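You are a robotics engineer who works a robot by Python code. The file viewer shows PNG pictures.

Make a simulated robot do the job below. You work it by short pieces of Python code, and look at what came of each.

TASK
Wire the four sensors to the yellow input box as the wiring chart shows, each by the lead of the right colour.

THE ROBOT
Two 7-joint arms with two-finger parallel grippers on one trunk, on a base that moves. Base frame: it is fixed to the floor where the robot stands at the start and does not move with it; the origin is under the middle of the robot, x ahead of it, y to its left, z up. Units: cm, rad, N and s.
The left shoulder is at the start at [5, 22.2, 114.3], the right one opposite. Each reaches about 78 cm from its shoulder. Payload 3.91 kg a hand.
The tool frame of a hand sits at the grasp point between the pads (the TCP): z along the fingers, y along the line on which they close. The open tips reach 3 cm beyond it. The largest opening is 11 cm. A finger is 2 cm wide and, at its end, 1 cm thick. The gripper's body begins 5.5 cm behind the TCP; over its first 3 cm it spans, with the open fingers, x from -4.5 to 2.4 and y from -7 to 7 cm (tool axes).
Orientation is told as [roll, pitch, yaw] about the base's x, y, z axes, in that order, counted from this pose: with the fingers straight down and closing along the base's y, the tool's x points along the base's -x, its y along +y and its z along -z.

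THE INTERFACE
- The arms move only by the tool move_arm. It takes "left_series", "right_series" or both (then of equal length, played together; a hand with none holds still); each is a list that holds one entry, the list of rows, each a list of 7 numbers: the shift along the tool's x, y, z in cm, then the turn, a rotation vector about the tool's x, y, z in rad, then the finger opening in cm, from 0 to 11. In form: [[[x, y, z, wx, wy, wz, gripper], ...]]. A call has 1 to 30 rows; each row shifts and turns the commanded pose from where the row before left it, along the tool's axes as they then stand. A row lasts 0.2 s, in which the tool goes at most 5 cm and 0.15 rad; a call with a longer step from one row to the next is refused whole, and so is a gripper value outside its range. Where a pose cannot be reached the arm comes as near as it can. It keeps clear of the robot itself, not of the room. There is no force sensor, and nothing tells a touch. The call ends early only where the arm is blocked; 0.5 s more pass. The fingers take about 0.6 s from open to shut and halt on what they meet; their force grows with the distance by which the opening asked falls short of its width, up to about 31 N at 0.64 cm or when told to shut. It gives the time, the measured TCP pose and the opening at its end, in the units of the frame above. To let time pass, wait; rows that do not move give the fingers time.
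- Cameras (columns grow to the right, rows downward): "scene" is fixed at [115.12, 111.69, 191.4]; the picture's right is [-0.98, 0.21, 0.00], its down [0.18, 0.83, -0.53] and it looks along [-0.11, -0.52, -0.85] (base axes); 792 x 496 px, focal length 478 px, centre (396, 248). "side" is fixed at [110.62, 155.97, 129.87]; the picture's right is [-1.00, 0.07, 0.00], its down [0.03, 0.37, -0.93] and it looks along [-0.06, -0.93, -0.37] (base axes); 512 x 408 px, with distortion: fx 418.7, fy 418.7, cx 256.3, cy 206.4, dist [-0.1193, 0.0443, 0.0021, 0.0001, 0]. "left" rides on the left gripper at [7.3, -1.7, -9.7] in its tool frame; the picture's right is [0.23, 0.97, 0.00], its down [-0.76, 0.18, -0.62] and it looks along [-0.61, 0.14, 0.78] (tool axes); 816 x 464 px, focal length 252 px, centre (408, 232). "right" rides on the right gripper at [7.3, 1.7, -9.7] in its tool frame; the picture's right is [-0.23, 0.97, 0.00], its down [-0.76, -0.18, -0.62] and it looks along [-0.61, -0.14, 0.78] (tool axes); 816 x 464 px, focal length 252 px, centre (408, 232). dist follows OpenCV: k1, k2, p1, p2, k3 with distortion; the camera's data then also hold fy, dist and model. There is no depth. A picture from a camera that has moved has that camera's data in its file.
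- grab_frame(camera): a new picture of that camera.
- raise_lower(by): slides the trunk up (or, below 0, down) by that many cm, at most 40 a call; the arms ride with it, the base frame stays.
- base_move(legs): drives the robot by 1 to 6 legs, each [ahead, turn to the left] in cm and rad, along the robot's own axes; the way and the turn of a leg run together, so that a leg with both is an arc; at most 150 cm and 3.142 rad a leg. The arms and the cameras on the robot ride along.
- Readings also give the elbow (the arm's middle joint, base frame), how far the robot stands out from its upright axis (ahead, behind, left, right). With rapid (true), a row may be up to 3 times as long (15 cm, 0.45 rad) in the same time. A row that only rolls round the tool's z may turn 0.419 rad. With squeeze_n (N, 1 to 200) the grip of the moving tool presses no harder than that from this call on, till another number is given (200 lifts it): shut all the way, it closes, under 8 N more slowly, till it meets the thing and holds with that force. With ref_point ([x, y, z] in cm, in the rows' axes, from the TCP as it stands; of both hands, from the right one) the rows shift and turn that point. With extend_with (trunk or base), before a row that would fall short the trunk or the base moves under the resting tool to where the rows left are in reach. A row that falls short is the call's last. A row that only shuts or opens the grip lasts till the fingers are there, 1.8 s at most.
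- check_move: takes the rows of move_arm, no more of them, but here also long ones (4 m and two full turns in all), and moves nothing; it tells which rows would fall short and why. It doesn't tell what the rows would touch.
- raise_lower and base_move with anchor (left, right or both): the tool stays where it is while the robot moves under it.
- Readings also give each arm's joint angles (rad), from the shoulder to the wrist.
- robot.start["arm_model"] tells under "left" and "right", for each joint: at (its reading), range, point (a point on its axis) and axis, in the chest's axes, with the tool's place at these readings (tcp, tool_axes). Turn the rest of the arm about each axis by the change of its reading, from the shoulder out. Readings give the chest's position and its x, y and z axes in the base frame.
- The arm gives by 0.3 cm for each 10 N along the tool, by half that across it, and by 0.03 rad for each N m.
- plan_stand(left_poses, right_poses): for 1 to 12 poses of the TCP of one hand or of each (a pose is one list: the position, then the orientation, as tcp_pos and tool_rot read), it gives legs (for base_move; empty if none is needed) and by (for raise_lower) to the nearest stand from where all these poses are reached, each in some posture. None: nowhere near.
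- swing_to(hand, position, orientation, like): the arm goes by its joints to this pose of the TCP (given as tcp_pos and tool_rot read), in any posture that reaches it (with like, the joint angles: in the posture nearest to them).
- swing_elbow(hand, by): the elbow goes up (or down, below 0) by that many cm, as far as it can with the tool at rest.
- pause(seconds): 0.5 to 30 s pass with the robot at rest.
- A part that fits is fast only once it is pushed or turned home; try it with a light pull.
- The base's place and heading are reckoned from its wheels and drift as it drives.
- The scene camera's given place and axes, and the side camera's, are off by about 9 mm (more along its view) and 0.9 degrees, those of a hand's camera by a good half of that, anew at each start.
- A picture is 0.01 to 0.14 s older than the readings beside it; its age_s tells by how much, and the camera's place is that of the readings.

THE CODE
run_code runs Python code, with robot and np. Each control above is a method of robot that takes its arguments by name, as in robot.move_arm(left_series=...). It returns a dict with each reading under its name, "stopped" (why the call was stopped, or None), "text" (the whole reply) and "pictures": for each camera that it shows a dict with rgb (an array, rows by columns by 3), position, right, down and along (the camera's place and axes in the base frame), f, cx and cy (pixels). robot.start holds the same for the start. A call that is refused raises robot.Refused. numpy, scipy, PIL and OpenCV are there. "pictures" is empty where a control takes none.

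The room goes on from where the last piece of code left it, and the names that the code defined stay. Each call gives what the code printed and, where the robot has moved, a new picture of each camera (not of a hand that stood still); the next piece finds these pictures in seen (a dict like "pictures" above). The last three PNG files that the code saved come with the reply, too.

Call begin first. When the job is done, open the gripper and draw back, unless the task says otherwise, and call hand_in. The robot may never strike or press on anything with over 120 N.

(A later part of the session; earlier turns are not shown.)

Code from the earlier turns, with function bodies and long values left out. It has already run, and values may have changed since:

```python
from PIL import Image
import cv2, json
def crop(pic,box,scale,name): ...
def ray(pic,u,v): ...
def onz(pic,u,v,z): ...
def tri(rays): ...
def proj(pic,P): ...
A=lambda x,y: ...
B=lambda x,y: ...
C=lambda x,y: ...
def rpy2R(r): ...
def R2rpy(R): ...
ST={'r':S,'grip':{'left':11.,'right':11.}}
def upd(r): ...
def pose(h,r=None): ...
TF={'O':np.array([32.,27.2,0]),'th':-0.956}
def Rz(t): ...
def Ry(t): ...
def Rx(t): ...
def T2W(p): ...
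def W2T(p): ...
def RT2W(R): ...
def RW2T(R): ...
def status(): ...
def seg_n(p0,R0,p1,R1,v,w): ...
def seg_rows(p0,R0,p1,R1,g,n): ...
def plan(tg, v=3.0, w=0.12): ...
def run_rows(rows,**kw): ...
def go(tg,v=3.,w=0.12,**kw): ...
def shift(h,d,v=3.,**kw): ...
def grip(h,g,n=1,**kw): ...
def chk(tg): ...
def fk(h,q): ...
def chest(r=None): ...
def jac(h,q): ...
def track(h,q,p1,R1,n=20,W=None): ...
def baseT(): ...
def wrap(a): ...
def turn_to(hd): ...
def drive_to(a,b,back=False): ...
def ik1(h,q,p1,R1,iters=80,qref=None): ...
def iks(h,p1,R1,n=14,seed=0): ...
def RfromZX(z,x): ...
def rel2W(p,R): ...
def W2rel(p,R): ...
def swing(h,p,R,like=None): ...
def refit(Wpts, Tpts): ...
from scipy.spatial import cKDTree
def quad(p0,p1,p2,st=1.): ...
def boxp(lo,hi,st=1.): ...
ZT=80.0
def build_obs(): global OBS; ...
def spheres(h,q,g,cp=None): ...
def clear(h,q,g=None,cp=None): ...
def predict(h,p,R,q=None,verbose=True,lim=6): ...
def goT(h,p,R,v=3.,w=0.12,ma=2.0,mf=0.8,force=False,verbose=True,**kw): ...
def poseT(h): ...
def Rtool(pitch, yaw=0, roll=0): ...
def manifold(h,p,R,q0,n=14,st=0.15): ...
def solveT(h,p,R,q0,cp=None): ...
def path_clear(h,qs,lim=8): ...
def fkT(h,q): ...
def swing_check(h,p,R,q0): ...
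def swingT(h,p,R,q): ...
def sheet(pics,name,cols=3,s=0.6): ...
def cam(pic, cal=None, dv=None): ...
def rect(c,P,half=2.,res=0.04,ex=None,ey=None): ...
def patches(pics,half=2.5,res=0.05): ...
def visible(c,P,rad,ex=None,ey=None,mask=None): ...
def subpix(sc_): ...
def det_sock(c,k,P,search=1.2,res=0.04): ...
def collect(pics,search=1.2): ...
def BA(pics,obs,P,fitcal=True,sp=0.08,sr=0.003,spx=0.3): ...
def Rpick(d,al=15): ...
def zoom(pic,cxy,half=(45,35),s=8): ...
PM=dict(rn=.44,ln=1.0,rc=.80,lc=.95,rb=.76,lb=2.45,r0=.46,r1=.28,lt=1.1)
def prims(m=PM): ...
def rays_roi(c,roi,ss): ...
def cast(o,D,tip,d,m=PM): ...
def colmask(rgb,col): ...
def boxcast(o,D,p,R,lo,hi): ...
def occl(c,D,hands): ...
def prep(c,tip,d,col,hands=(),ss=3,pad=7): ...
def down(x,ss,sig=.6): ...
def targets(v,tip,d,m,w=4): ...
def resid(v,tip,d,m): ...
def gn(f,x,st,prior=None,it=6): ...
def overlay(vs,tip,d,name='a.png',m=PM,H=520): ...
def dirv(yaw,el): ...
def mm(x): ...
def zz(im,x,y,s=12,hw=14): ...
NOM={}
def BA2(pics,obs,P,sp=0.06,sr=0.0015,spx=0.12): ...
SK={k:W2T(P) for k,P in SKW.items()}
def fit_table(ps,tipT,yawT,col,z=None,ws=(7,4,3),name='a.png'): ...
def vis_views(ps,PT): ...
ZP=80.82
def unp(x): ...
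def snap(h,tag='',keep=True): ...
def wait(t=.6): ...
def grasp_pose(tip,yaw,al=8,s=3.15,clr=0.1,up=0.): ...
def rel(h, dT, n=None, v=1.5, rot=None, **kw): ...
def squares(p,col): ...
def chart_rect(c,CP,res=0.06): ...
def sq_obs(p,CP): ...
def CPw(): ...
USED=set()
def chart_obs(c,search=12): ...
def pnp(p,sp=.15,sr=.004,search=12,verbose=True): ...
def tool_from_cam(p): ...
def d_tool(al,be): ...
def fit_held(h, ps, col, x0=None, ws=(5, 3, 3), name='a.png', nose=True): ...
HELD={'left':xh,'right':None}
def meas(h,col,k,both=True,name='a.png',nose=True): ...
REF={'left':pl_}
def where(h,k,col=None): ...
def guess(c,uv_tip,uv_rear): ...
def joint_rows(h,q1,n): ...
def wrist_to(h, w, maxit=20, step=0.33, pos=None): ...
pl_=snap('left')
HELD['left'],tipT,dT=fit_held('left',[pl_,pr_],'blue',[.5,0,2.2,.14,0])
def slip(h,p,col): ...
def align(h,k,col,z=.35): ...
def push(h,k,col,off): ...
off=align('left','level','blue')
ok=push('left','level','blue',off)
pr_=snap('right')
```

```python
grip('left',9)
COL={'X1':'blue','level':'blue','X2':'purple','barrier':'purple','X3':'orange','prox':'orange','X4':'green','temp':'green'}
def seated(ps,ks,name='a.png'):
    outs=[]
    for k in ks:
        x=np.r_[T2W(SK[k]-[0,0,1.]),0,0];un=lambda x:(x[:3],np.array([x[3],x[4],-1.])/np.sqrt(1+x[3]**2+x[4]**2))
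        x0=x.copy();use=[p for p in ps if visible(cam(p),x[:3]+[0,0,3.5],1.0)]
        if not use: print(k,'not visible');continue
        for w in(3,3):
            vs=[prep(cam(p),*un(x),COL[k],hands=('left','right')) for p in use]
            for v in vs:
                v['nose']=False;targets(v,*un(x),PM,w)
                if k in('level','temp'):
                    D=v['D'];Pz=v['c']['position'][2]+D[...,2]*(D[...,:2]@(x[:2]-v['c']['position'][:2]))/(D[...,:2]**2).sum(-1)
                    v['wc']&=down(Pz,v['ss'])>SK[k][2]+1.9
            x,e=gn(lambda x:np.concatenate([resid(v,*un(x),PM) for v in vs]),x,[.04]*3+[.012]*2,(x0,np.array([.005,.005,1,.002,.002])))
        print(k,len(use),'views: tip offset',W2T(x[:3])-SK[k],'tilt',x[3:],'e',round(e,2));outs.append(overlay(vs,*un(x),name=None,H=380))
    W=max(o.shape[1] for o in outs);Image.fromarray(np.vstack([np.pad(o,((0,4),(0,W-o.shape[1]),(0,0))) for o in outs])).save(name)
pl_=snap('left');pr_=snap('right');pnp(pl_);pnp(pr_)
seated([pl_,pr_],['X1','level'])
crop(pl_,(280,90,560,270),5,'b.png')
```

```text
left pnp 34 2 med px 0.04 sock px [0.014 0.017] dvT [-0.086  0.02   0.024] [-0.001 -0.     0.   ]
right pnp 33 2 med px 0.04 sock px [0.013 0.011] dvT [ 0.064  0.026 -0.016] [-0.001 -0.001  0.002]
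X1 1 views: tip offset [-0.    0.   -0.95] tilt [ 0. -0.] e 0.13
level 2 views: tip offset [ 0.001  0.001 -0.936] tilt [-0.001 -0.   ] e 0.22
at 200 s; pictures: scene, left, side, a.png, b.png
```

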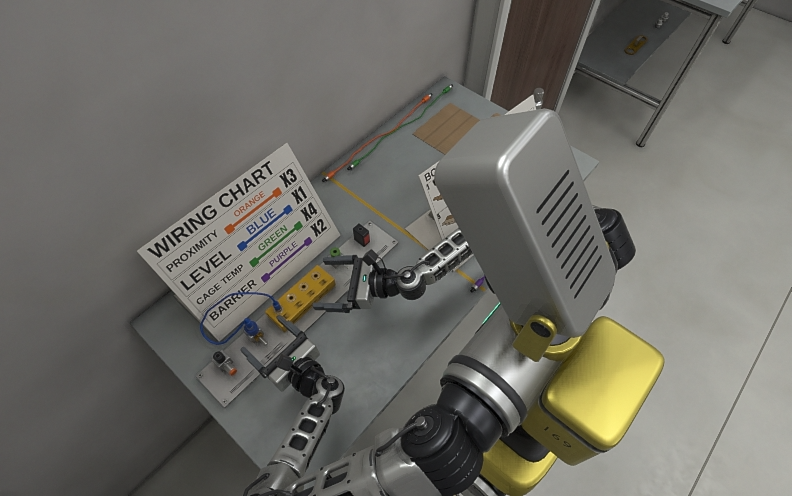

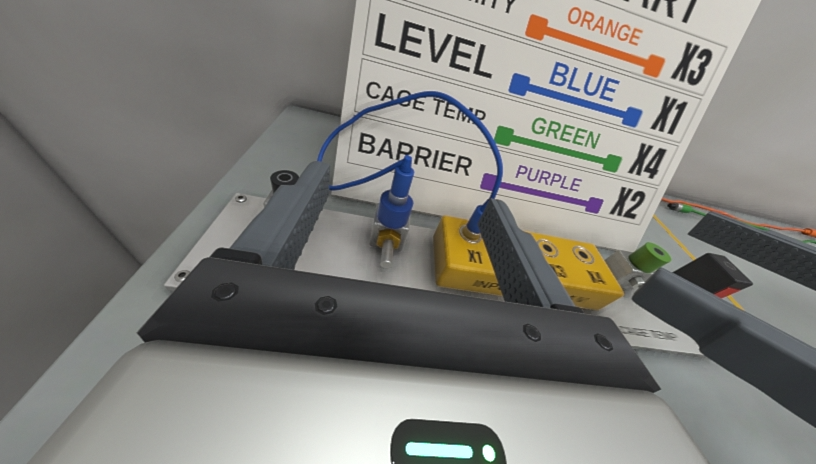

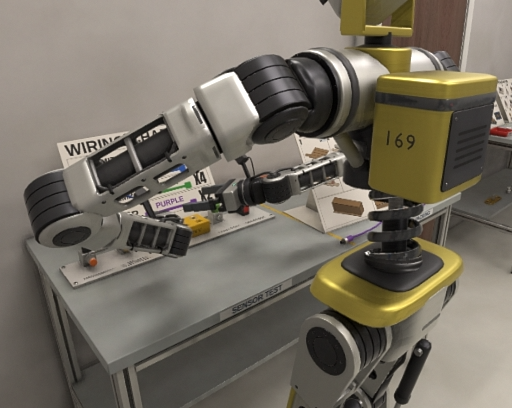

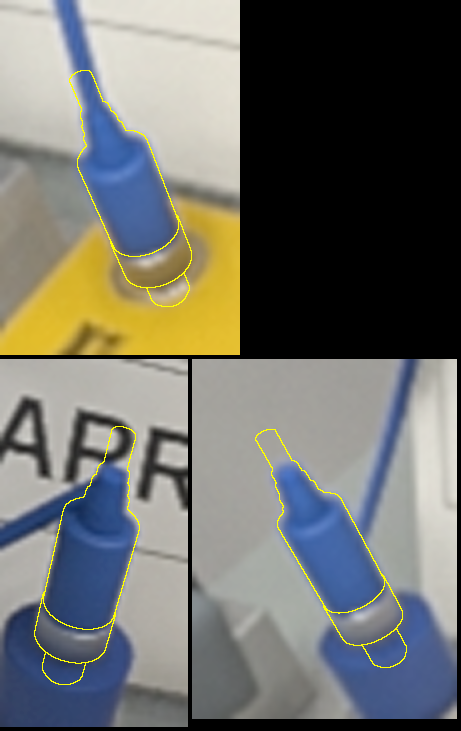

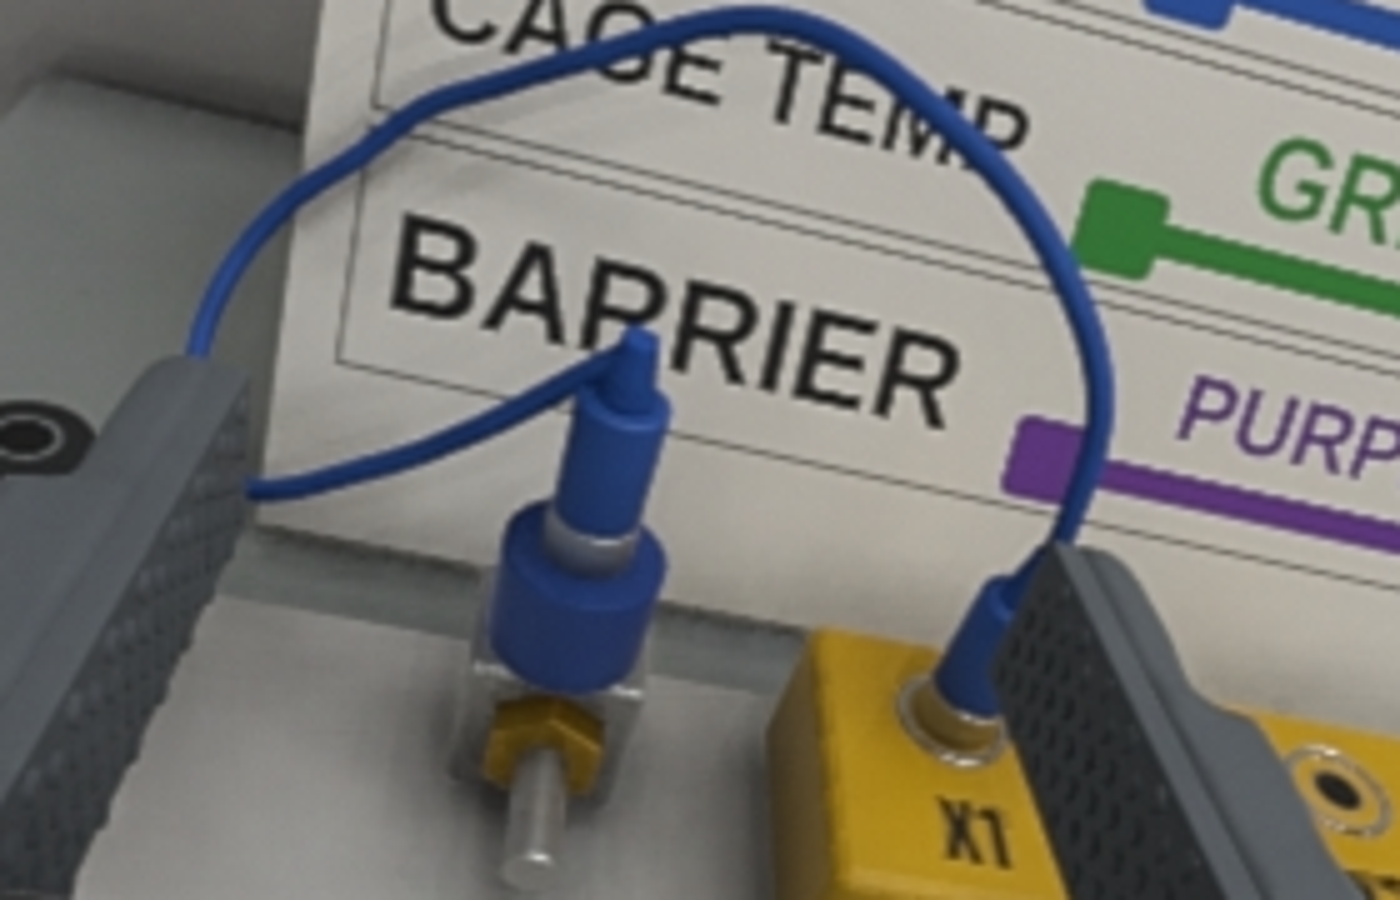

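```python
_build=build_obs
def build_obs():
    _build()
    OBS['legs']=cKDTree(np.vstack([boxp([a-2,b-2,0],[a+2,b+2,74],2.) for a in(4,57) for b in(1,121)]+[boxp([10,0,18],[58,122,26],2.),boxp([2,-1,14],[58,3,24],2.)]))
    OBS['benchlow']=cKDTree(boxp([-120,108,0],[-52,165,80],3.))
    OBS['table2']=cKDTree(boxp([-12,-230,0],[62,-122,110],3.))
    OBS['chart']=cKDTree(quad([38.3,114,80],[38.3,72.4,80],[53.6,114,106.6]))
build_obs()
def body_spheres(cz):
    S_=[((0,0,cz),17),((-19,0,cz-3),14),((0,0,cz+25),15)]+[((x,y,cz-29),8) for x in(-9,5) for y in(-12,12)]
    for y in(-15,15): S_+=[((-5,y,cz-38),8),((2,y,cz*.58),7),((8,y,cz*.48),7),((14,y,cz*.36),8),((0,y*1.2,10),10.5)]
    return np.array([s[0] for s in S_],float),np.array([s[1] for s in S_],float)
def drive_check(wps,lim=12):
    # wps: poses (a,b,heading); linear in between
    cur=np.array(baseT());cz=ST['r']['chest position'][2];best={}
    Bp,Br=body_spheres(cz)
    for w in wps:
        w=np.array(w,float);n=int(max(np.linalg.norm(w[:2]-cur[:2])/4,abs(w[2]-cur[2])/.08))+2
        for t in np.linspace(0,1,n):
            x=cur+(w-cur)*t;cp=(T2W([x[0],x[1],cz]),Rz(TF['th']+x[2]))
            for h in('left','right'):
                for k,v in clear(h,ST['r'][h+'_joint angles'],cp=cp)[0].items():
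                    kk=(h,k[0]);
                    if kk not in best or v[0]<best[kk][0]: best[kk]=(v[0],v[1],np.round(x,1).tolist())
            P=Bp@Rz(x[2]).T+[x[0],x[1],0]
            for k,tr in OBS.items():
                d=tr.query(P)[0]-Br;kk=('body',k)
                if kk not in best or d.min()<best[kk][0]: best[kk]=(round(float(d.min()),1),int(d.argmin()),np.round(x,1).tolist())
        cur=w
    for k,v in best.items():
        if v[0]<lim: print(k,v)
def relT(p,R):
    a,b,h=baseT();return np.array([a,b,0])+Rz(h)@np.array(p,float),Rz(h)@R
goT('left',[22,108,100],Rtool(15,-5))
goT('left',[22,110,124],Rtool(25,-10))
goT('right',[22,84,104],Rtool(20,30));goT('right',[20,76,120],Rtool(40,20))
ST['grip']['right']=2.
goT('right',*relT([28,-18,113],Rpick([0,1],5)))
status()
drive_check([(-29.5,82.7,0),(-29.5,82.7,-1.77),(-52,-32,-1.77),(-52,-32,0),(-15,-32,0)])
```

```text
left pred q [ 1.     1.233 -1.684  2.221 -0.512 -0.97  -1.286] err 0.0 {'other/': 5.8}
left pred q [ 1.677  1.421 -1.31   2.323  1.012 -1.01  -2.238] err 0.0 {}
right pred q [ 1.073  0.569 -1.532  2.13  -0.063 -1.076 -1.8  ] err 0.0 {}
right pred q [ 1.56   0.676 -1.196  2.254  0.982 -1.534 -1.984] err 0.0 {}
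right pred q [ 1.351  0.949 -0.926  2.421  1.854 -1.883 -0.089] err 0.0 {}
left W [136.93  70.71 123.71] T [ 22.163 109.984 123.71 ] rpy [-0.005  1.133  2.038] g 9.05 elbowT [-13.063 134.222 124.3  ] q [ 1.669  1.415 -1.318  2.321  0.997 -1.002 -2.234]
right W [ 89.92  58.19 113.16] T [  3.651  64.995 113.16 ] rpy [ 0.    -0.091  0.664] g 1.98 elbowT [ -2.878  35.617 126.47 ] q [ 1.751  1.056 -1.363  2.416  1.923 -1.653 -0.178]
base [86.97, 91.37, -0.907] T [-24.537  82.745] 0.013 chest z 123.31 out [50.4, 29.3, 57.7, 53.3] t 209.5
('left', 'sign') (11.9, 'upper', [-29.5, 82.7, -1.8])
('body', 'table') (5.9, 12, [-29.5, 82.7, -1.8])
('body', 'bench') (5.2, 3, [-29.5, 82.7, -1.8])
('body', 'legs') (8.3, 15, [-15.0, -32.0, 0.0])
('body', 'benchlow') (11.8, 11, [-29.5, 82.7, -1.8])
at 210 s; pictures: scene, right, left, side
```

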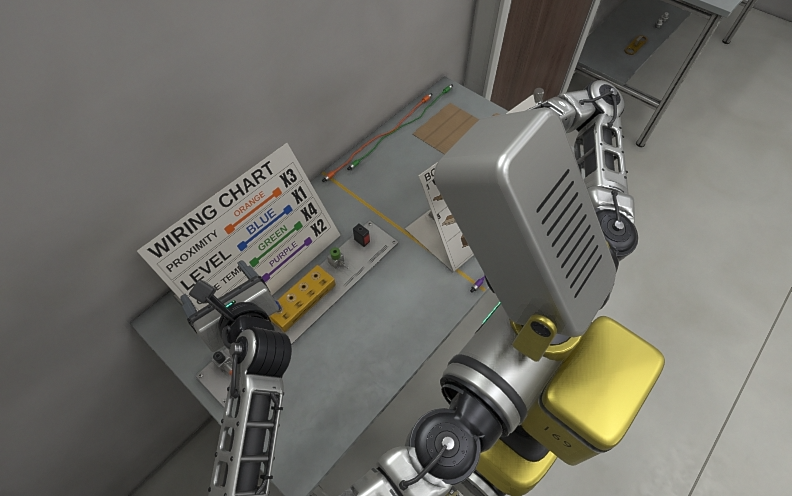

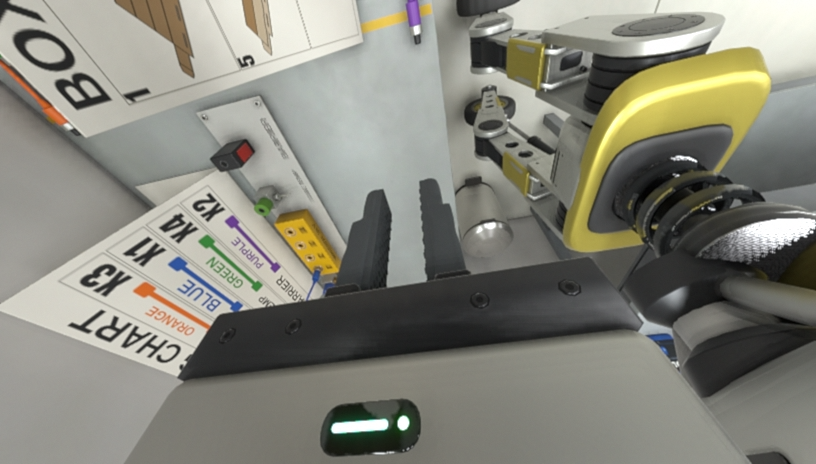

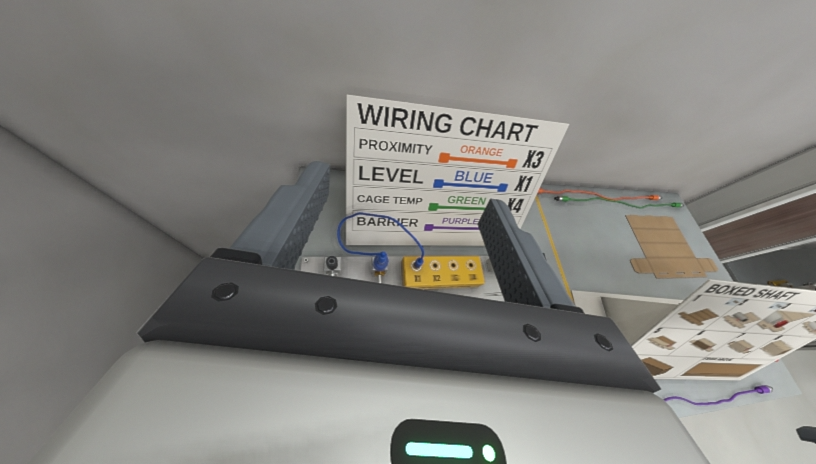

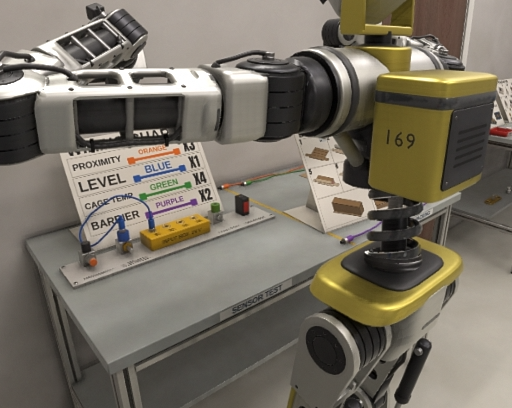

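```python
p=snap('left');pnp(p);c=cam(p)
for n,uv,z in[('BR corner',(677,190),80),('FR corner',(796,391),80),('green R',(677,205),ZP),('orange R',(653,197.5),ZP),('purple R',(762,390),ZP),('green L',(565,198.5),ZP),('sign BR',(750,378),80)]: print(n,W2T(onz(c,*uv,z)))
crop(p,(520,160,816,420),4,'a.png')
r=upd(robot.base_move(legs=[[-5,0]]))
if not r['stopped']: r=drive_to(-52,-30)
status()
if not r['stopped']: r=turn_to(0.)
status()
```

```text
left pnp 28 0 med px 0.06 sock px [] dvT [-0.035 -0.001 -0.03 ] [-0.001 -0.     0.001]
BR corner [61.02  -2.118 80.   ]
FR corner [-1.135  0.01  80.   ]
green R [53.934  4.099 80.82 ]
orange R [56.461 13.263 80.82 ]
purple R [ 0.536 13.227 80.82 ]
green L [54.126 49.671 80.82 ]
sign BR [ 3.081 13.496 80.   ]
left W [-46.87   1.28 123.64] T [-33.922 -78.318 123.64 ] rpy [-0.005  1.133  0.257] g 9.05 elbowT [ -2.824 -48.842 124.56 ] q [ 1.669  1.414 -1.318  2.32   0.995 -1.002 -2.232]
right W [-49.41  49.69 113.15] T [-73.979 -51.017 113.15 ] rpy [ 0.001 -0.087 -1.117] g 1.98 elbowT [-101.165  -38.29   126.63 ] q [ 1.749  1.054 -1.363  2.414  1.922 -1.655 -0.182]
base [-16.31, 45.82, -2.697] T [-50.851 -27.024] -1.777 chest z 123.2 out [50.5, 29.3, 57.7, 53.3] t 221.3
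left W [ 31.29  21.13 123.52] T [ -2.374  -4.104 123.52 ] rpy [-0.005  1.135  1.953] g 9.05 elbowT [-35.056  23.113 124.38 ] q [ 1.667  1.417 -1.316  2.321  0.997 -1.    -2.234]
right W [-16.53  12.49 113.18] T [-24.464 -47.387 113.18 ] rpy [ 0.002 -0.09   0.579] g 1.98 elbowT [-33.54  -75.869 126.68 ] q [ 1.749  1.054 -1.363  2.414  1.922 -1.655 -0.18 ]
base [-16.71, 45.48, -1.001] T [-50.823 -27.548] -0.081 chest z 123.1 out [50.4, 29.3, 57.7, 53.3] t 225.8
at 226 s; pictures: scene, right, left, side, a.png
```

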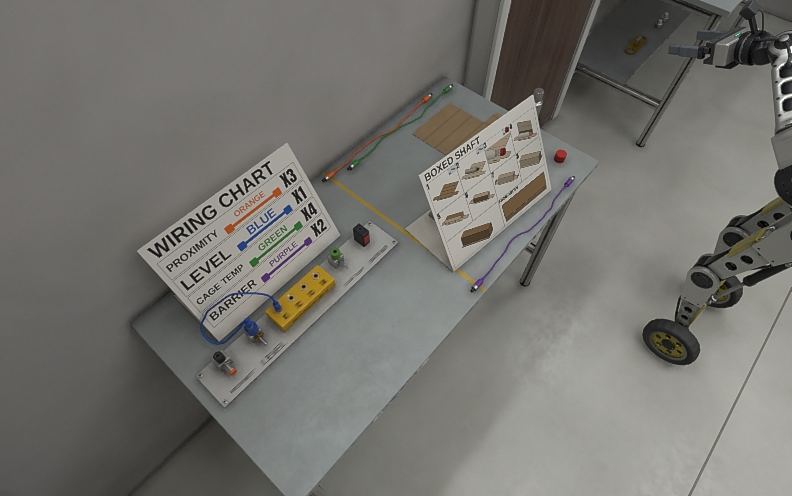

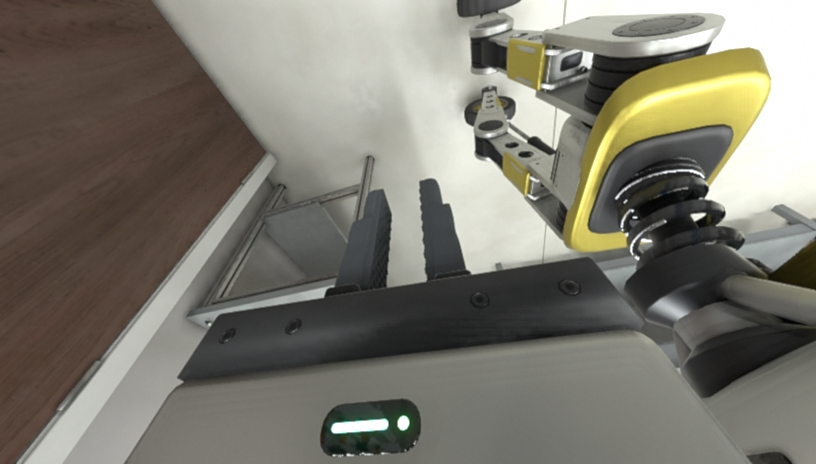

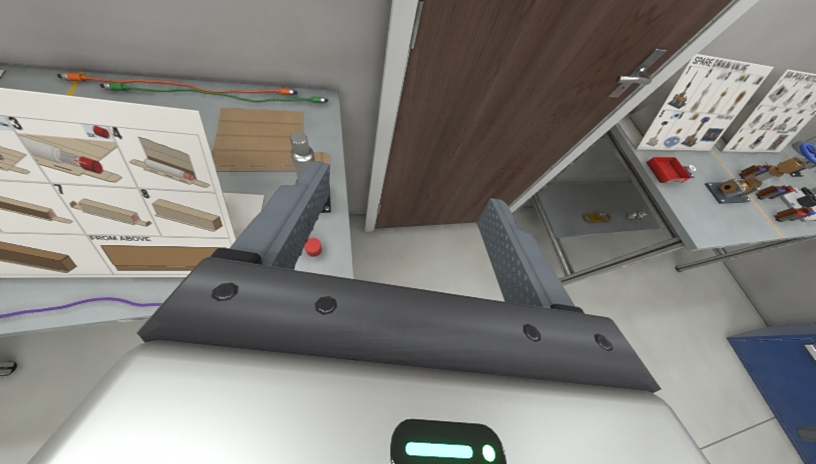

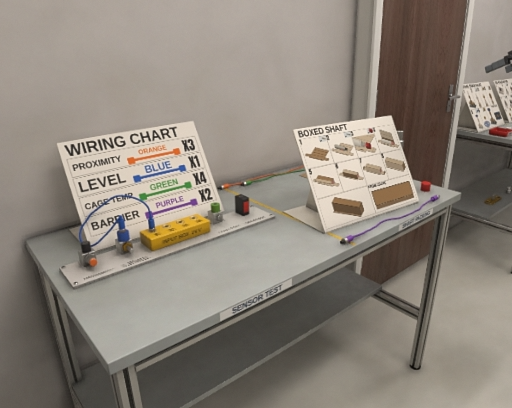

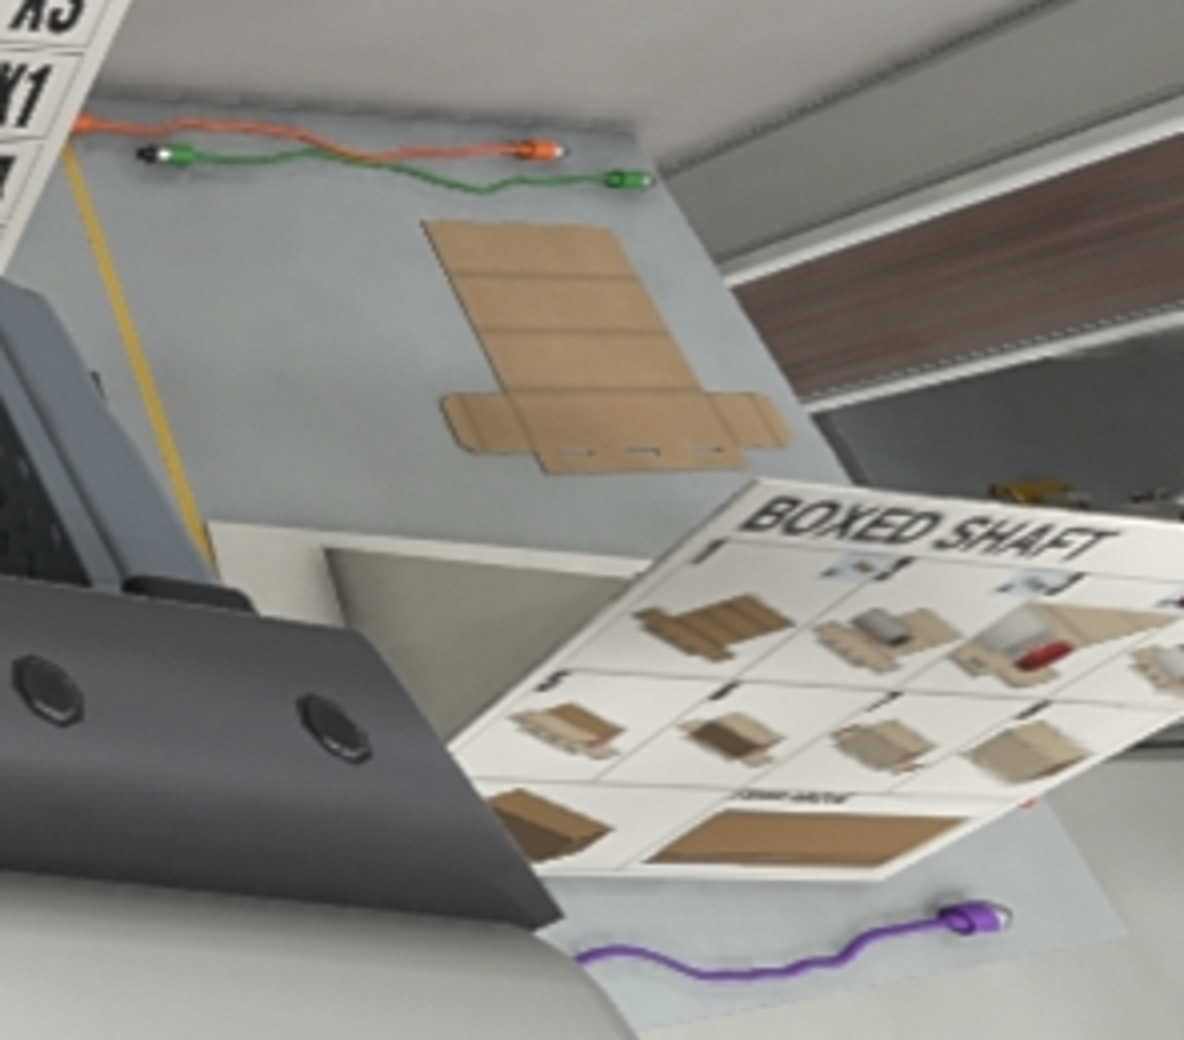

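```python
c0=cam(p);print('FR',W2T(onz(c0,802,393.3,80)),'BR',W2T(onz(c0,678,193,80)))
p=snap('left');c=cam(p)
def blobs(c,col,z=ZP,minr=2):
    x=colmask(c['rgb'],col);m=(x>{'orange':70,'green':22,'purple':25,'blue':35}[col]).astype(np.uint8);dt=cv2.distanceTransform(m,cv2.DIST_L2,5)
    n,lb,st,ce=cv2.connectedComponentsWithStats((dt>minr).astype(np.uint8))
    return [(np.round(ce[i]+.5,1),int(st[i,4]),W2T(onz(c,*(ce[i]+.5),z))[:2]) for i in range(1,n)]
print(blobs(c,'green'));print(blobs(c,'orange'))
Wp=[onz(c,316,99.5,ZP),onz(c,284,91,ZP),onz(c,114,87,ZP)];print([W2T(w) for w in Wp])
refit(Wp,[[53.93,4.1],[56.46,13.26],[54.13,49.67]]);print([W2T(w) for w in Wp])
for n,uv,z in[('BR',(338,92),80),('edge',(353,278),80),('frame foot',(370,231),0),('door foot',(400,227),0),('door foot',(480,222),0),('t2 leg',(565,280),0),('t2 corner',(693,249),80)]: print(n,W2T(onz(c,*uv,z)))
status()
```

```text
FR [-1.816 -1.649 80.   ] BR [59.703 -1.681 80.   ]
[(array([117.7,  86.8]), 39, array([60.191, 49.638])), (array([315.9,  99.4]), 18, array([60.413,  4.026])), (array([488.2, 460.9]), 60, array([-28.641, -23.357])), (array([423.5, 457.5]), 1, array([-25.56 , -11.932])), (array([426.5, 457.5]), 1, array([-25.678, -12.447])), (array([429.5, 457.5]), 1, array([-25.796, -12.964])), (array([431.5, 458.5]), 1, array([-26.004, -13.283])), (array([434.5, 458.5]), 1, array([-26.123, -13.803])), (array([436.5, 458.5]), 1, array([-26.202, -14.15 ])), (array([456., 461.]), 116, array([-27.315, -17.505]))]
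[(array([75.8, 77. ]), 40, array([62.59 , 58.178])), (array([284.1,  91.2]), 7, array([62.912, 12.566])), (array([ 98.7, 130.4]), 9, array([45.925, 49.628])), (array([ 86.1, 162.2]), 41, array([37.065, 49.42 ])), (array([668.6, 168.8]), 481, array([  35.73 , -120.686])), (array([ 98. , 167.5]), 6, array([35.712, 47.142])), (array([313. , 246.4]), 127, array([14.62 ,  5.347]))]
[array([60.392,  4.011, 80.82 ]), array([62.999, 12.588, 80.82 ]), array([60.028, 50.319, 80.82 ])]
[array([53.868,  4.059, 80.82 ]), array([56.58 , 12.603, 80.82 ]), array([54.072, 50.368, 80.82 ])]
BR [58.789 -2.362 80.   ]
edge [ 0.374 -1.87  80.   ]
frame foot [ 48.33  -16.589   0.   ]
door foot [ 49.565 -34.835   0.   ]
door foot [ 49.156 -89.064   0.   ]
t2 leg [   4.26  -135.472    0.   ]
t2 corner [  -3.114 -107.13    80.   ]
left W [ 31.29  21.13 123.52] T [ -8.993  -3.285 123.52 ] rpy [-0.005  1.135  1.953] g 9.05 elbowT [-41.339  24.331 124.38 ] q [ 1.667  1.417 -1.316  2.321  0.997 -1.    -2.234]
right W [-16.53  12.49 113.18] T [-31.613 -46.294 113.18 ] rpy [ 0.002 -0.09   0.579] g 1.98 elbowT [-41.038 -74.662 126.68 ] q [ 1.749  1.054 -1.363  2.414  1.922 -1.655 -0.18 ]
base [-16.71, 45.48, -1.001] T [-57.726 -26.133] -0.093 chest z 123.1 out [50.4, 29.3, 57.7, 53.3] t 225.8
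at 226 s; pictures: none, as the robot has not moved
```

```python
n=cam(NOM['left'])
for uv in[(205,259),(612,318),(138,335),(660,390),(140,345),(35,464),(712,464),(122,307)]:
    o,d=ray(n,*uv);print(uv,o+d*(2.4-o[0])/d[0])
_build2=build_obs
def build_obs():
    _build2()
    OBS['wall']=cKDTree(np.vstack([quad([59.5,-16,100],[59.5,160,100],[59.5,-16,175],1.5),quad([59.5,-16,78],[59.5,70,78],[59.5,-16,100],.5)]))
    OBS['door']=cKDTree(np.vstack([boxp([47.5,-106,0],[60,-14,190],1.5),boxp([42,-100,95],[50,-84,112],2)]))
    OBS['table2']=cKDTree(boxp([-5,-230,0],[62,-106,110],3.))
    OBS['table']=cKDTree(boxp([-2,-2,ZT-7],[59.5,125,ZT]))
    OBS['sign']=cKDTree(np.vstack([quad([8,59,80],[3,13.5,80],[22.7,57.7,107]),quad([22.7,57.7,107],[18,14,107],[26,57.4,80]),quad([8,59,80],[26,57.4,80],[8,59,80.3])]))
    OBS['shaft']=cKDTree(boxp([20,3,80],[25,9,99.5]))
build_obs()
print(W2T(tri([ray(c,298,138),(T2W([23,6,0]),np.array([0,0,1.]))])[0]),W2T(onz(c,298,138,98.5)),W2T(onz(c,197,109,106.6)))
drive_check([(-57.7,-26.1,-.12),(-15,-31.3,-.12),(-15,-31.3,0),(3,-31.3,0)])
```

```text
(205, 259) [ 2.4   -5.348 -5.803]
(612, 318) [ 2.4    5.308 -5.756]
(138, 335) [ 2.4   -5.347 -7.605]
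(660, 390) [ 2.4    5.225 -7.607]
(140, 345) [ 2.4   -5.203 -7.761]
(35, 464) [ 2.4   -5.243 -9.219]
(712, 464) [ 2.4    5.233 -8.863]
(122, 307) [ 2.4   -5.94  -7.148]
[22.982  6.107 97.005] [21.484  5.964 98.5  ] [ 18.086  16.836 106.6  ]
('left', 'sign') (11.2, 'upper', [3.0, -31.3, 0.0])
('left', 'wall') (6.5, 'fing', [3.0, -31.3, 0.0])
('left', 'door') (3.4, 'fing', [3.0, -31.3, 0.0])
('right', 'door') (9.5, 'body', [3.0, -31.3, 0.0])
('body', 'table') (7.2, 12, [3.0, -31.3, 0.0])
('body', 'legs') (1.8, 16, [3.0, -31.3, 0.0])
at 226 s; pictures: none, as the robot has not moved
```

```python
ST['grip']['left']=4.
goT('left',*relT([40,27,120],Rtool(55,-25)))
goT('left',*relT([36,28,114],Rpick([0,-1],8)))
status()
drive_check([(-57.7,-26.1,-.16),(-20,-32.3,-.16),(-20,-32.3,0),(6,-32.3,0)])
r=drive_to(-20,-32.5)
if not r['stopped']: r=turn_to(0.)
status()
```

```text
left pred q [ 1.762  1.395 -1.278  2.23   1.642 -1.371 -2.699] err 0.0 {}
left pred q [ 1.714  1.251 -1.386  2.069  1.862 -1.724 -0.706] err 0.0 {}
left W [ 26.16  30.23 113.94] T [-19.323  -1.728 113.94 ] rpy [-0.004 -0.143 -2.572] g 3.97 elbowT [-37.016  22.148 125.08 ] q [ 1.796  1.248 -1.463  2.059  1.888 -1.714 -0.709]
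right W [-16.56  12.47 113.18] T [-31.616 -46.33  113.18 ] rpy [ 0.002 -0.088  0.577] g 1.98 elbowT [-40.767 -74.607 126.43 ] q [ 1.765  1.051 -1.351  2.405  1.944 -1.667 -0.178]
base [-16.71, 45.48, -1.003] T [-57.726 -26.133] -0.095 chest z 122.43 out [41.5, 29.3, 56.2, 53.2] t 231.8
('left', 'sign') (11.1, 'upper', [6.0, -32.3, 0.0])
('left', 'wall') (10.4, 'body', [6.0, -32.3, 0.0])
('left', 'door') (5.7, 'body', [6.0, -32.3, 0.0])
('right', 'door') (6.5, 'body', [6.0, -32.3, 0.0])
('body', 'table') (7.9, 12, [2.3, -32.3, 0.0])
('body', 'legs') (2.8, 16, [2.3, -32.3, 0.0])
left W [ 45.06  -0.09 113.94] T [ 16.207  -5.491 113.94 ] rpy [-0.004 -0.141 -2.494] g 3.97 elbowT [ -3.411  16.83  124.97 ] q [ 1.794  1.246 -1.461  2.058  1.887 -1.714 -0.714]
right W [  3.9  -21.23 113.19] T [  7.538 -50.943 113.19 ] rpy [ 0.    -0.088  0.659] g 1.98 elbowT [  0.771 -80.181 125.89 ] q [ 1.765  1.049 -1.351  2.405  1.944 -1.667 -0.178]
base [1.53, 11.56, -0.917] T [-19.765 -32.631] -0.009 chest z 122.44 out [41.6, 29.3, 56.2, 53.3] t 236.6
at 237 s; pictures: scene, right, left, side
```

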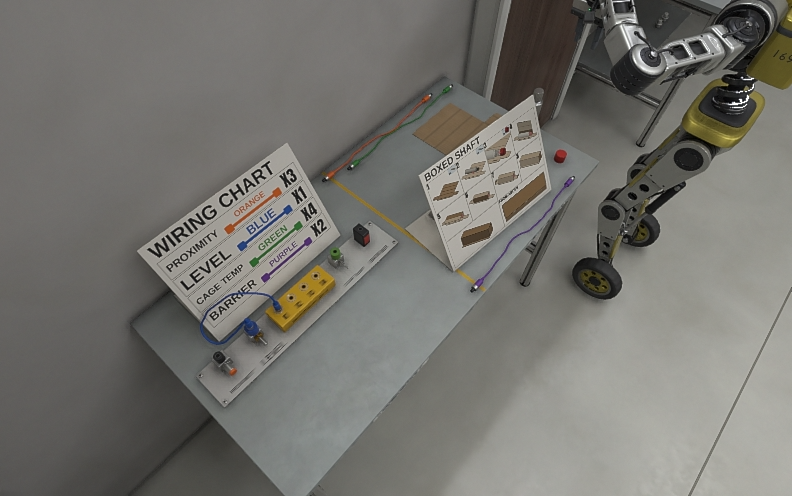

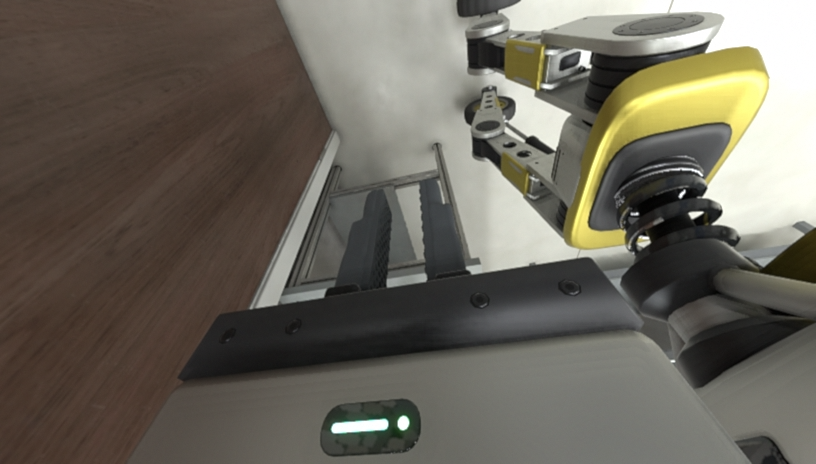

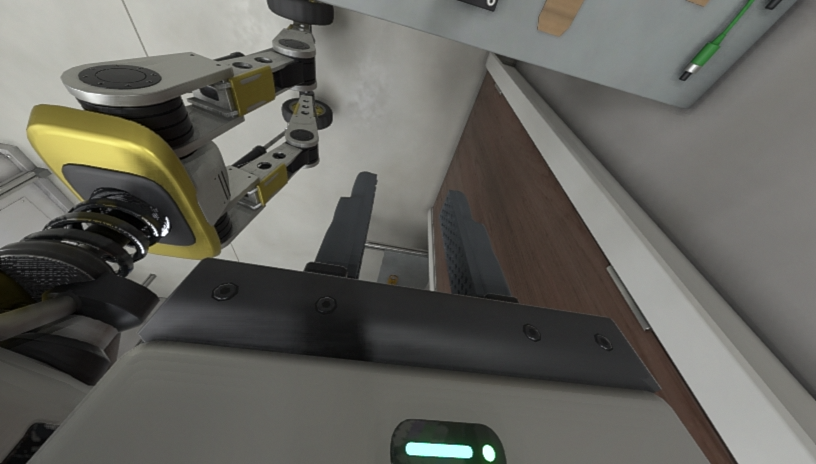

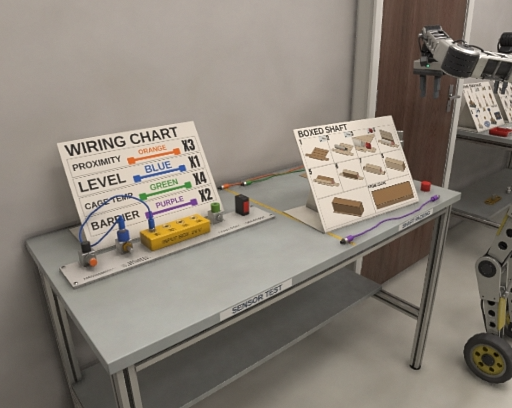

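```python
p=snap('left');c=cam(p)
for n,uv,z in[('green barrel',(705,54),ZP),('green tip',(683,79),ZP),('BR',(687,108),80),('edge',(400,24),80),('frame foot',(488,66),0),('door foot far',(434,205),0),('wheel outer',(300,0),10)]: print(n,W2T(onz(c,*uv,z)))
```

```text
green barrel [53.662  3.129 80.82 ]
green tip [53.728  0.108 80.82 ]
BR [58.938 -3.068 80.   ]
edge [13.216 -2.657 80.   ]
frame foot [ 48.807 -19.029   0.   ]
door foot far [ 48.464 -96.593   0.   ]
wheel outer [-22.758 -13.234  10.   ]
at 237 s; pictures: none, as the robot has not moved
```

```python
TF['O']=T2W([-.25,-.9,0])
r=upd(robot.base_move(legs=[[24,0]]));status()
assert not r['stopped']
goT('left',[46,7,108],Rpick([0,-1],5))
goT('left',[49,6,92],Rpick([0,-1],5));wait(.5);status()
pg=snap('left');c=cam(pg);print(blobs(c,'green',minr=4),blobs(c,'orange',minr=4))
```

```text
left W [ 59.59 -19.37 113.95] T [ 40.595  -5.004 113.95 ] rpy [-0.004 -0.141 -2.496] g 3.97 elbowT [ 21.313  17.487 125.43 ] q [ 1.794  1.246 -1.461  2.058  1.887 -1.714 -0.712]
right W [ 18.44 -40.43 113.17] T [ 31.87  -50.399 113.17 ] rpy [ 0.    -0.088  0.657] g 1.98 elbowT [ 24.664 -79.663 125.78 ] q [ 1.763  1.049 -1.351  2.405  1.944 -1.667 -0.178]
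base [15.54, -7.55, -0.924] T [  4.169 -32.449] -0.016 chest z 122.6 out [41.6, 29.3, 56.2, 53.2] t 238.7
left pred q [ 1.675  1.328 -1.553  1.725  1.694 -1.649 -1.149] err 0.0 {}
left pred q [ 1.35   1.175 -1.662  1.546  1.575 -1.241 -1.195] err 0.0 {'wall/body': 3.3}
left W [ 73.27 -19.01  92.  ] T [48.731  6.    92.   ] rpy [-0.004 -0.086 -2.474] g 3.97 elbowT [ 22.791  16.65  119.38 ] q [ 1.325  1.182 -1.639  1.56   1.56  -1.244 -1.182]
right W [ 18.45 -40.45 113.18] T [ 31.892 -50.403 113.18 ] rpy [ 0.    -0.088  0.657] g 1.98 elbowT [ 24.836 -79.378 126.08 ] q [ 1.758  1.052 -1.354  2.409  1.936 -1.662 -0.178]
base [15.58, -7.59, -0.924] T [  4.225 -32.443] -0.016 chest z 122.73 out [49.5, 29.3, 54.8, 53.3] t 242.8
[(array([532.5,   0.5]), 1, array([53.62 , 15.293])), (array([531.5,   3.5]), 1, array([53.637, 15.163])), (array([528.5,  10.5]), 1, array([53.636, 14.842])), (array([527.5,  12.5]), 1, array([53.628, 14.747])), (array([465.5, 167.2]), 268, array([53.987,  4.179])), (array([450.8, 461.9]), 24, array([ 141.961, -240.74 ])), (array([463.1, 461.5]), 11, array([ 149.178, -232.753])), (array([486. , 463.5]), 2, array([ 170.76 , -237.979]))] [(array([550.6,  64.2]), 654, array([56.565, 12.75 ]))]
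at 243 s; pictures: scene, right, left, side
```

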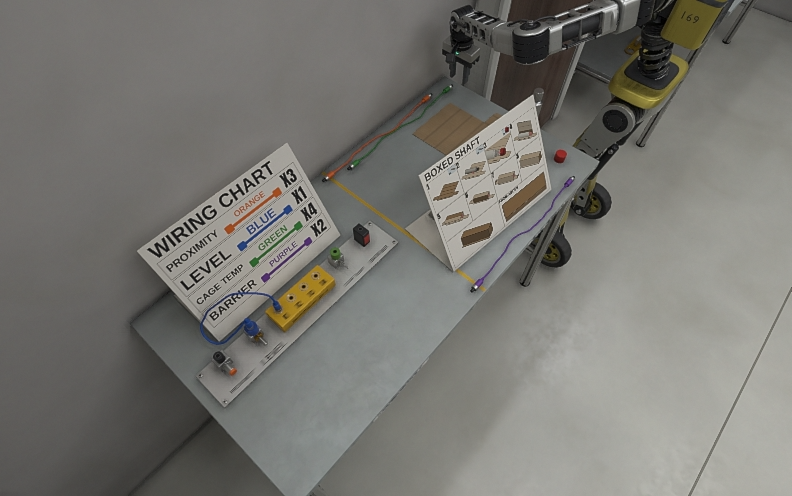

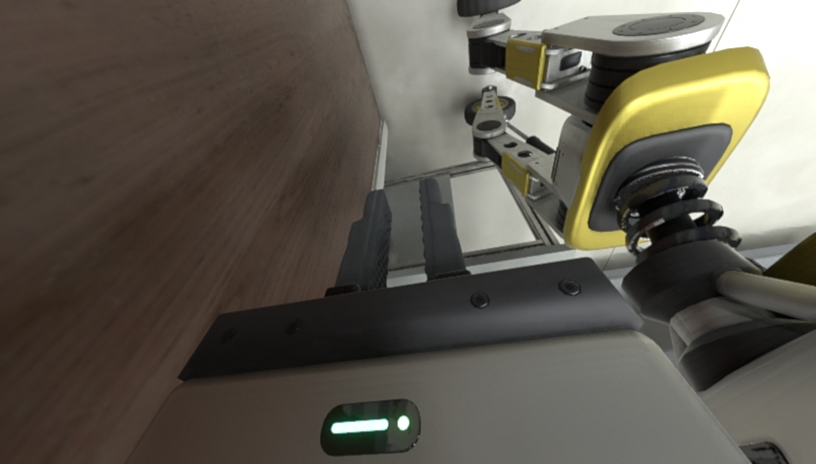

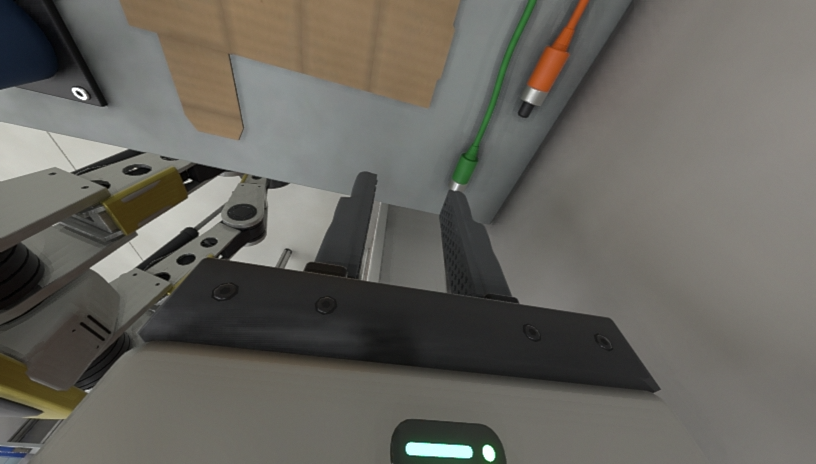

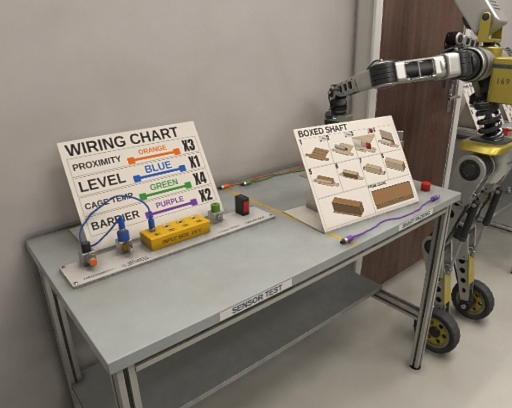

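```python
for uv in[(495,222),(560,118),(632,0)]: print(W2T(onz(c,*uv,80)))
tipG,yawG,_,e=fit_table([pg],[54,1.0,ZP],-1.57,'green',z=ZP,name='a.png');print(tipG,yawG,e)
t,y=guess(c,(523,114),(560,48));tipO,yawO,_,e=fit_table([pg],t,y,'orange',z=ZP,name='b.png');print(tipO,yawO,e)
crop(pg,(400,0,700,260),4,'c.png')
```

```text
[59.97  -1.687 80.   ]
[59.874  9.673 80.   ]
[59.713 16.757 80.   ]
[53.953  0.886 80.82 ] -1.580359542621419 0.07649265
[56.517  9.298 80.82 ] -1.5816515586566382 0.12303068135948136
at 243 s; pictures: a.png, b.png, c.png
```

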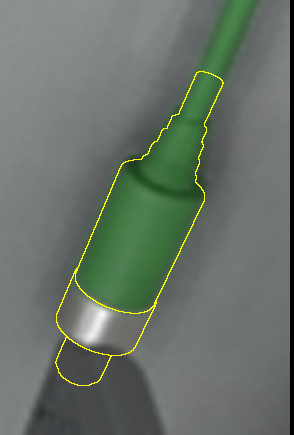

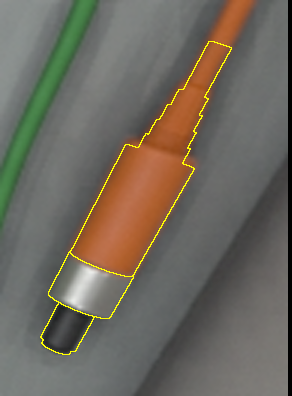

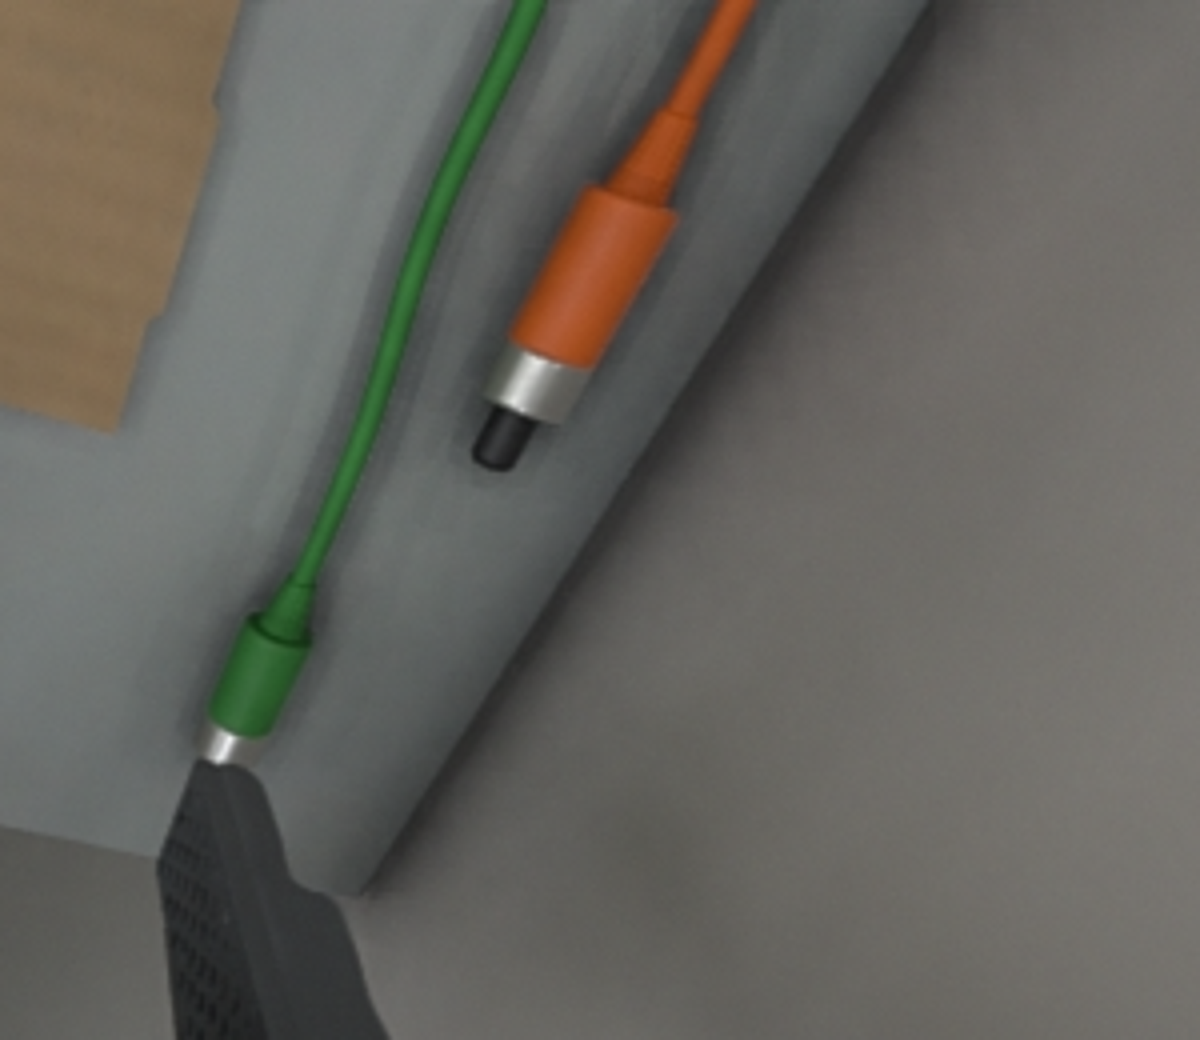

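```python
def spheres(h,q,g,cp=None):
    c,Rc=cp or chest();p,R,pts,_=fk(h,q);s=1 if h=='left' else -1
    P=[];Rd=[];N=[]
    for t in np.linspace(0,1,8): P.append(pts[1]+(pts[3]-pts[1])*t);Rd.append(6.5);N.append('upper')
    for t in np.linspace(0,1,9): P.append(pts[3]+(pts[5]-pts[3])*t);Rd.append(6.2-1.2*t);N.append('fore')
    T=[((0,0,-15),4.8,'wrist'),((0,0,-12.5),4.8,'wrist'),((7.5,-1.7*s,-10.3),2.6,'cam')];hw=max(5.3,g/2+1.5)
    for y in np.linspace(-hw+1,hw-1,7):
        for x in(-3.5,-1,1.4):
            for z in(-6.5,-9): T.append(((x,y,z),1.1,'body'))
    for y in(-1,1):
        for z in(-4.5,-3,-1.5,0,1): T.append(((0,y*(g/2+.7),z),1.0,'fing'))
        T.append(((0,y*(g/2+.5),2.3),.6,'fing'))
    for t,r_,n in T: P.append(p+R@np.array(t,float));Rd.append(r_);N.append(n)
    P=(c+np.array(P)@Rc.T-TF['O'])@Rz(TF['th'])
    return P,np.array(Rd),N
OBS['wall']=cKDTree(np.vstack([quad([59.8,-16,110],[59.8,160,110],[59.8,-16,175],1.5),quad([59.8,-16,78],[59.8,70,78],[59.8,-16,110],.5)]))
ST['grip']['left']=5.4
p,R=grasp_pose(tipG,yawG,clr=.25);lean=Ry(np.radians(-3));R=lean@R;p=p+[-1.55-.14,0,0]
goT('left',p+[0,0,3.],R,v=1.5,ma=1.5);wait(.5);status()
pg2=snap('left');print(fit_table([pg2],tipG,yawG,'green',z=ZP),W2T(tool_from_cam(pg2)[0]),p)
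```

```text
left pred q [ 1.213  1.033 -1.644  1.346  1.599 -1.067 -1.286] err 0.0 {'table/fing': 3.2, 'sign/upper': 5.7, 'wall/fing': 3.1, 'wall/body': 2.4}
left W [ 74.02 -23.1   86.16] T [52.416  4.074 86.16 ] rpy [ 0.053 -0.142 -2.496] g 5.38 elbowT [ 26.198  14.027 116.95 ] q [ 1.215  1.018 -1.653  1.333  1.602 -1.059 -1.286]
right W [ 18.45 -40.45 113.18] T [ 31.892 -50.403 113.18 ] rpy [ 0.    -0.088  0.657] g 1.98 elbowT [ 25.062 -79.364 126.47 ] q [ 1.752  1.052 -1.36   2.412  1.929 -1.658 -0.178]
base [15.58, -7.59, -0.924] T [  4.225 -32.443] -0.016 chest z 123.06 out [52.9, 29.3, 52.5, 53.3] t 244.8
(array([53.937,  0.894, 80.82 ]), np.float64(-1.5824037485153895), np.float64(4.9450730524229205e-06), np.float64(0.08602019308762308)) [52.45   4.051 86.178] [52.296  4.366 83.174]
at 245 s; pictures: scene, left, side, a.png
```

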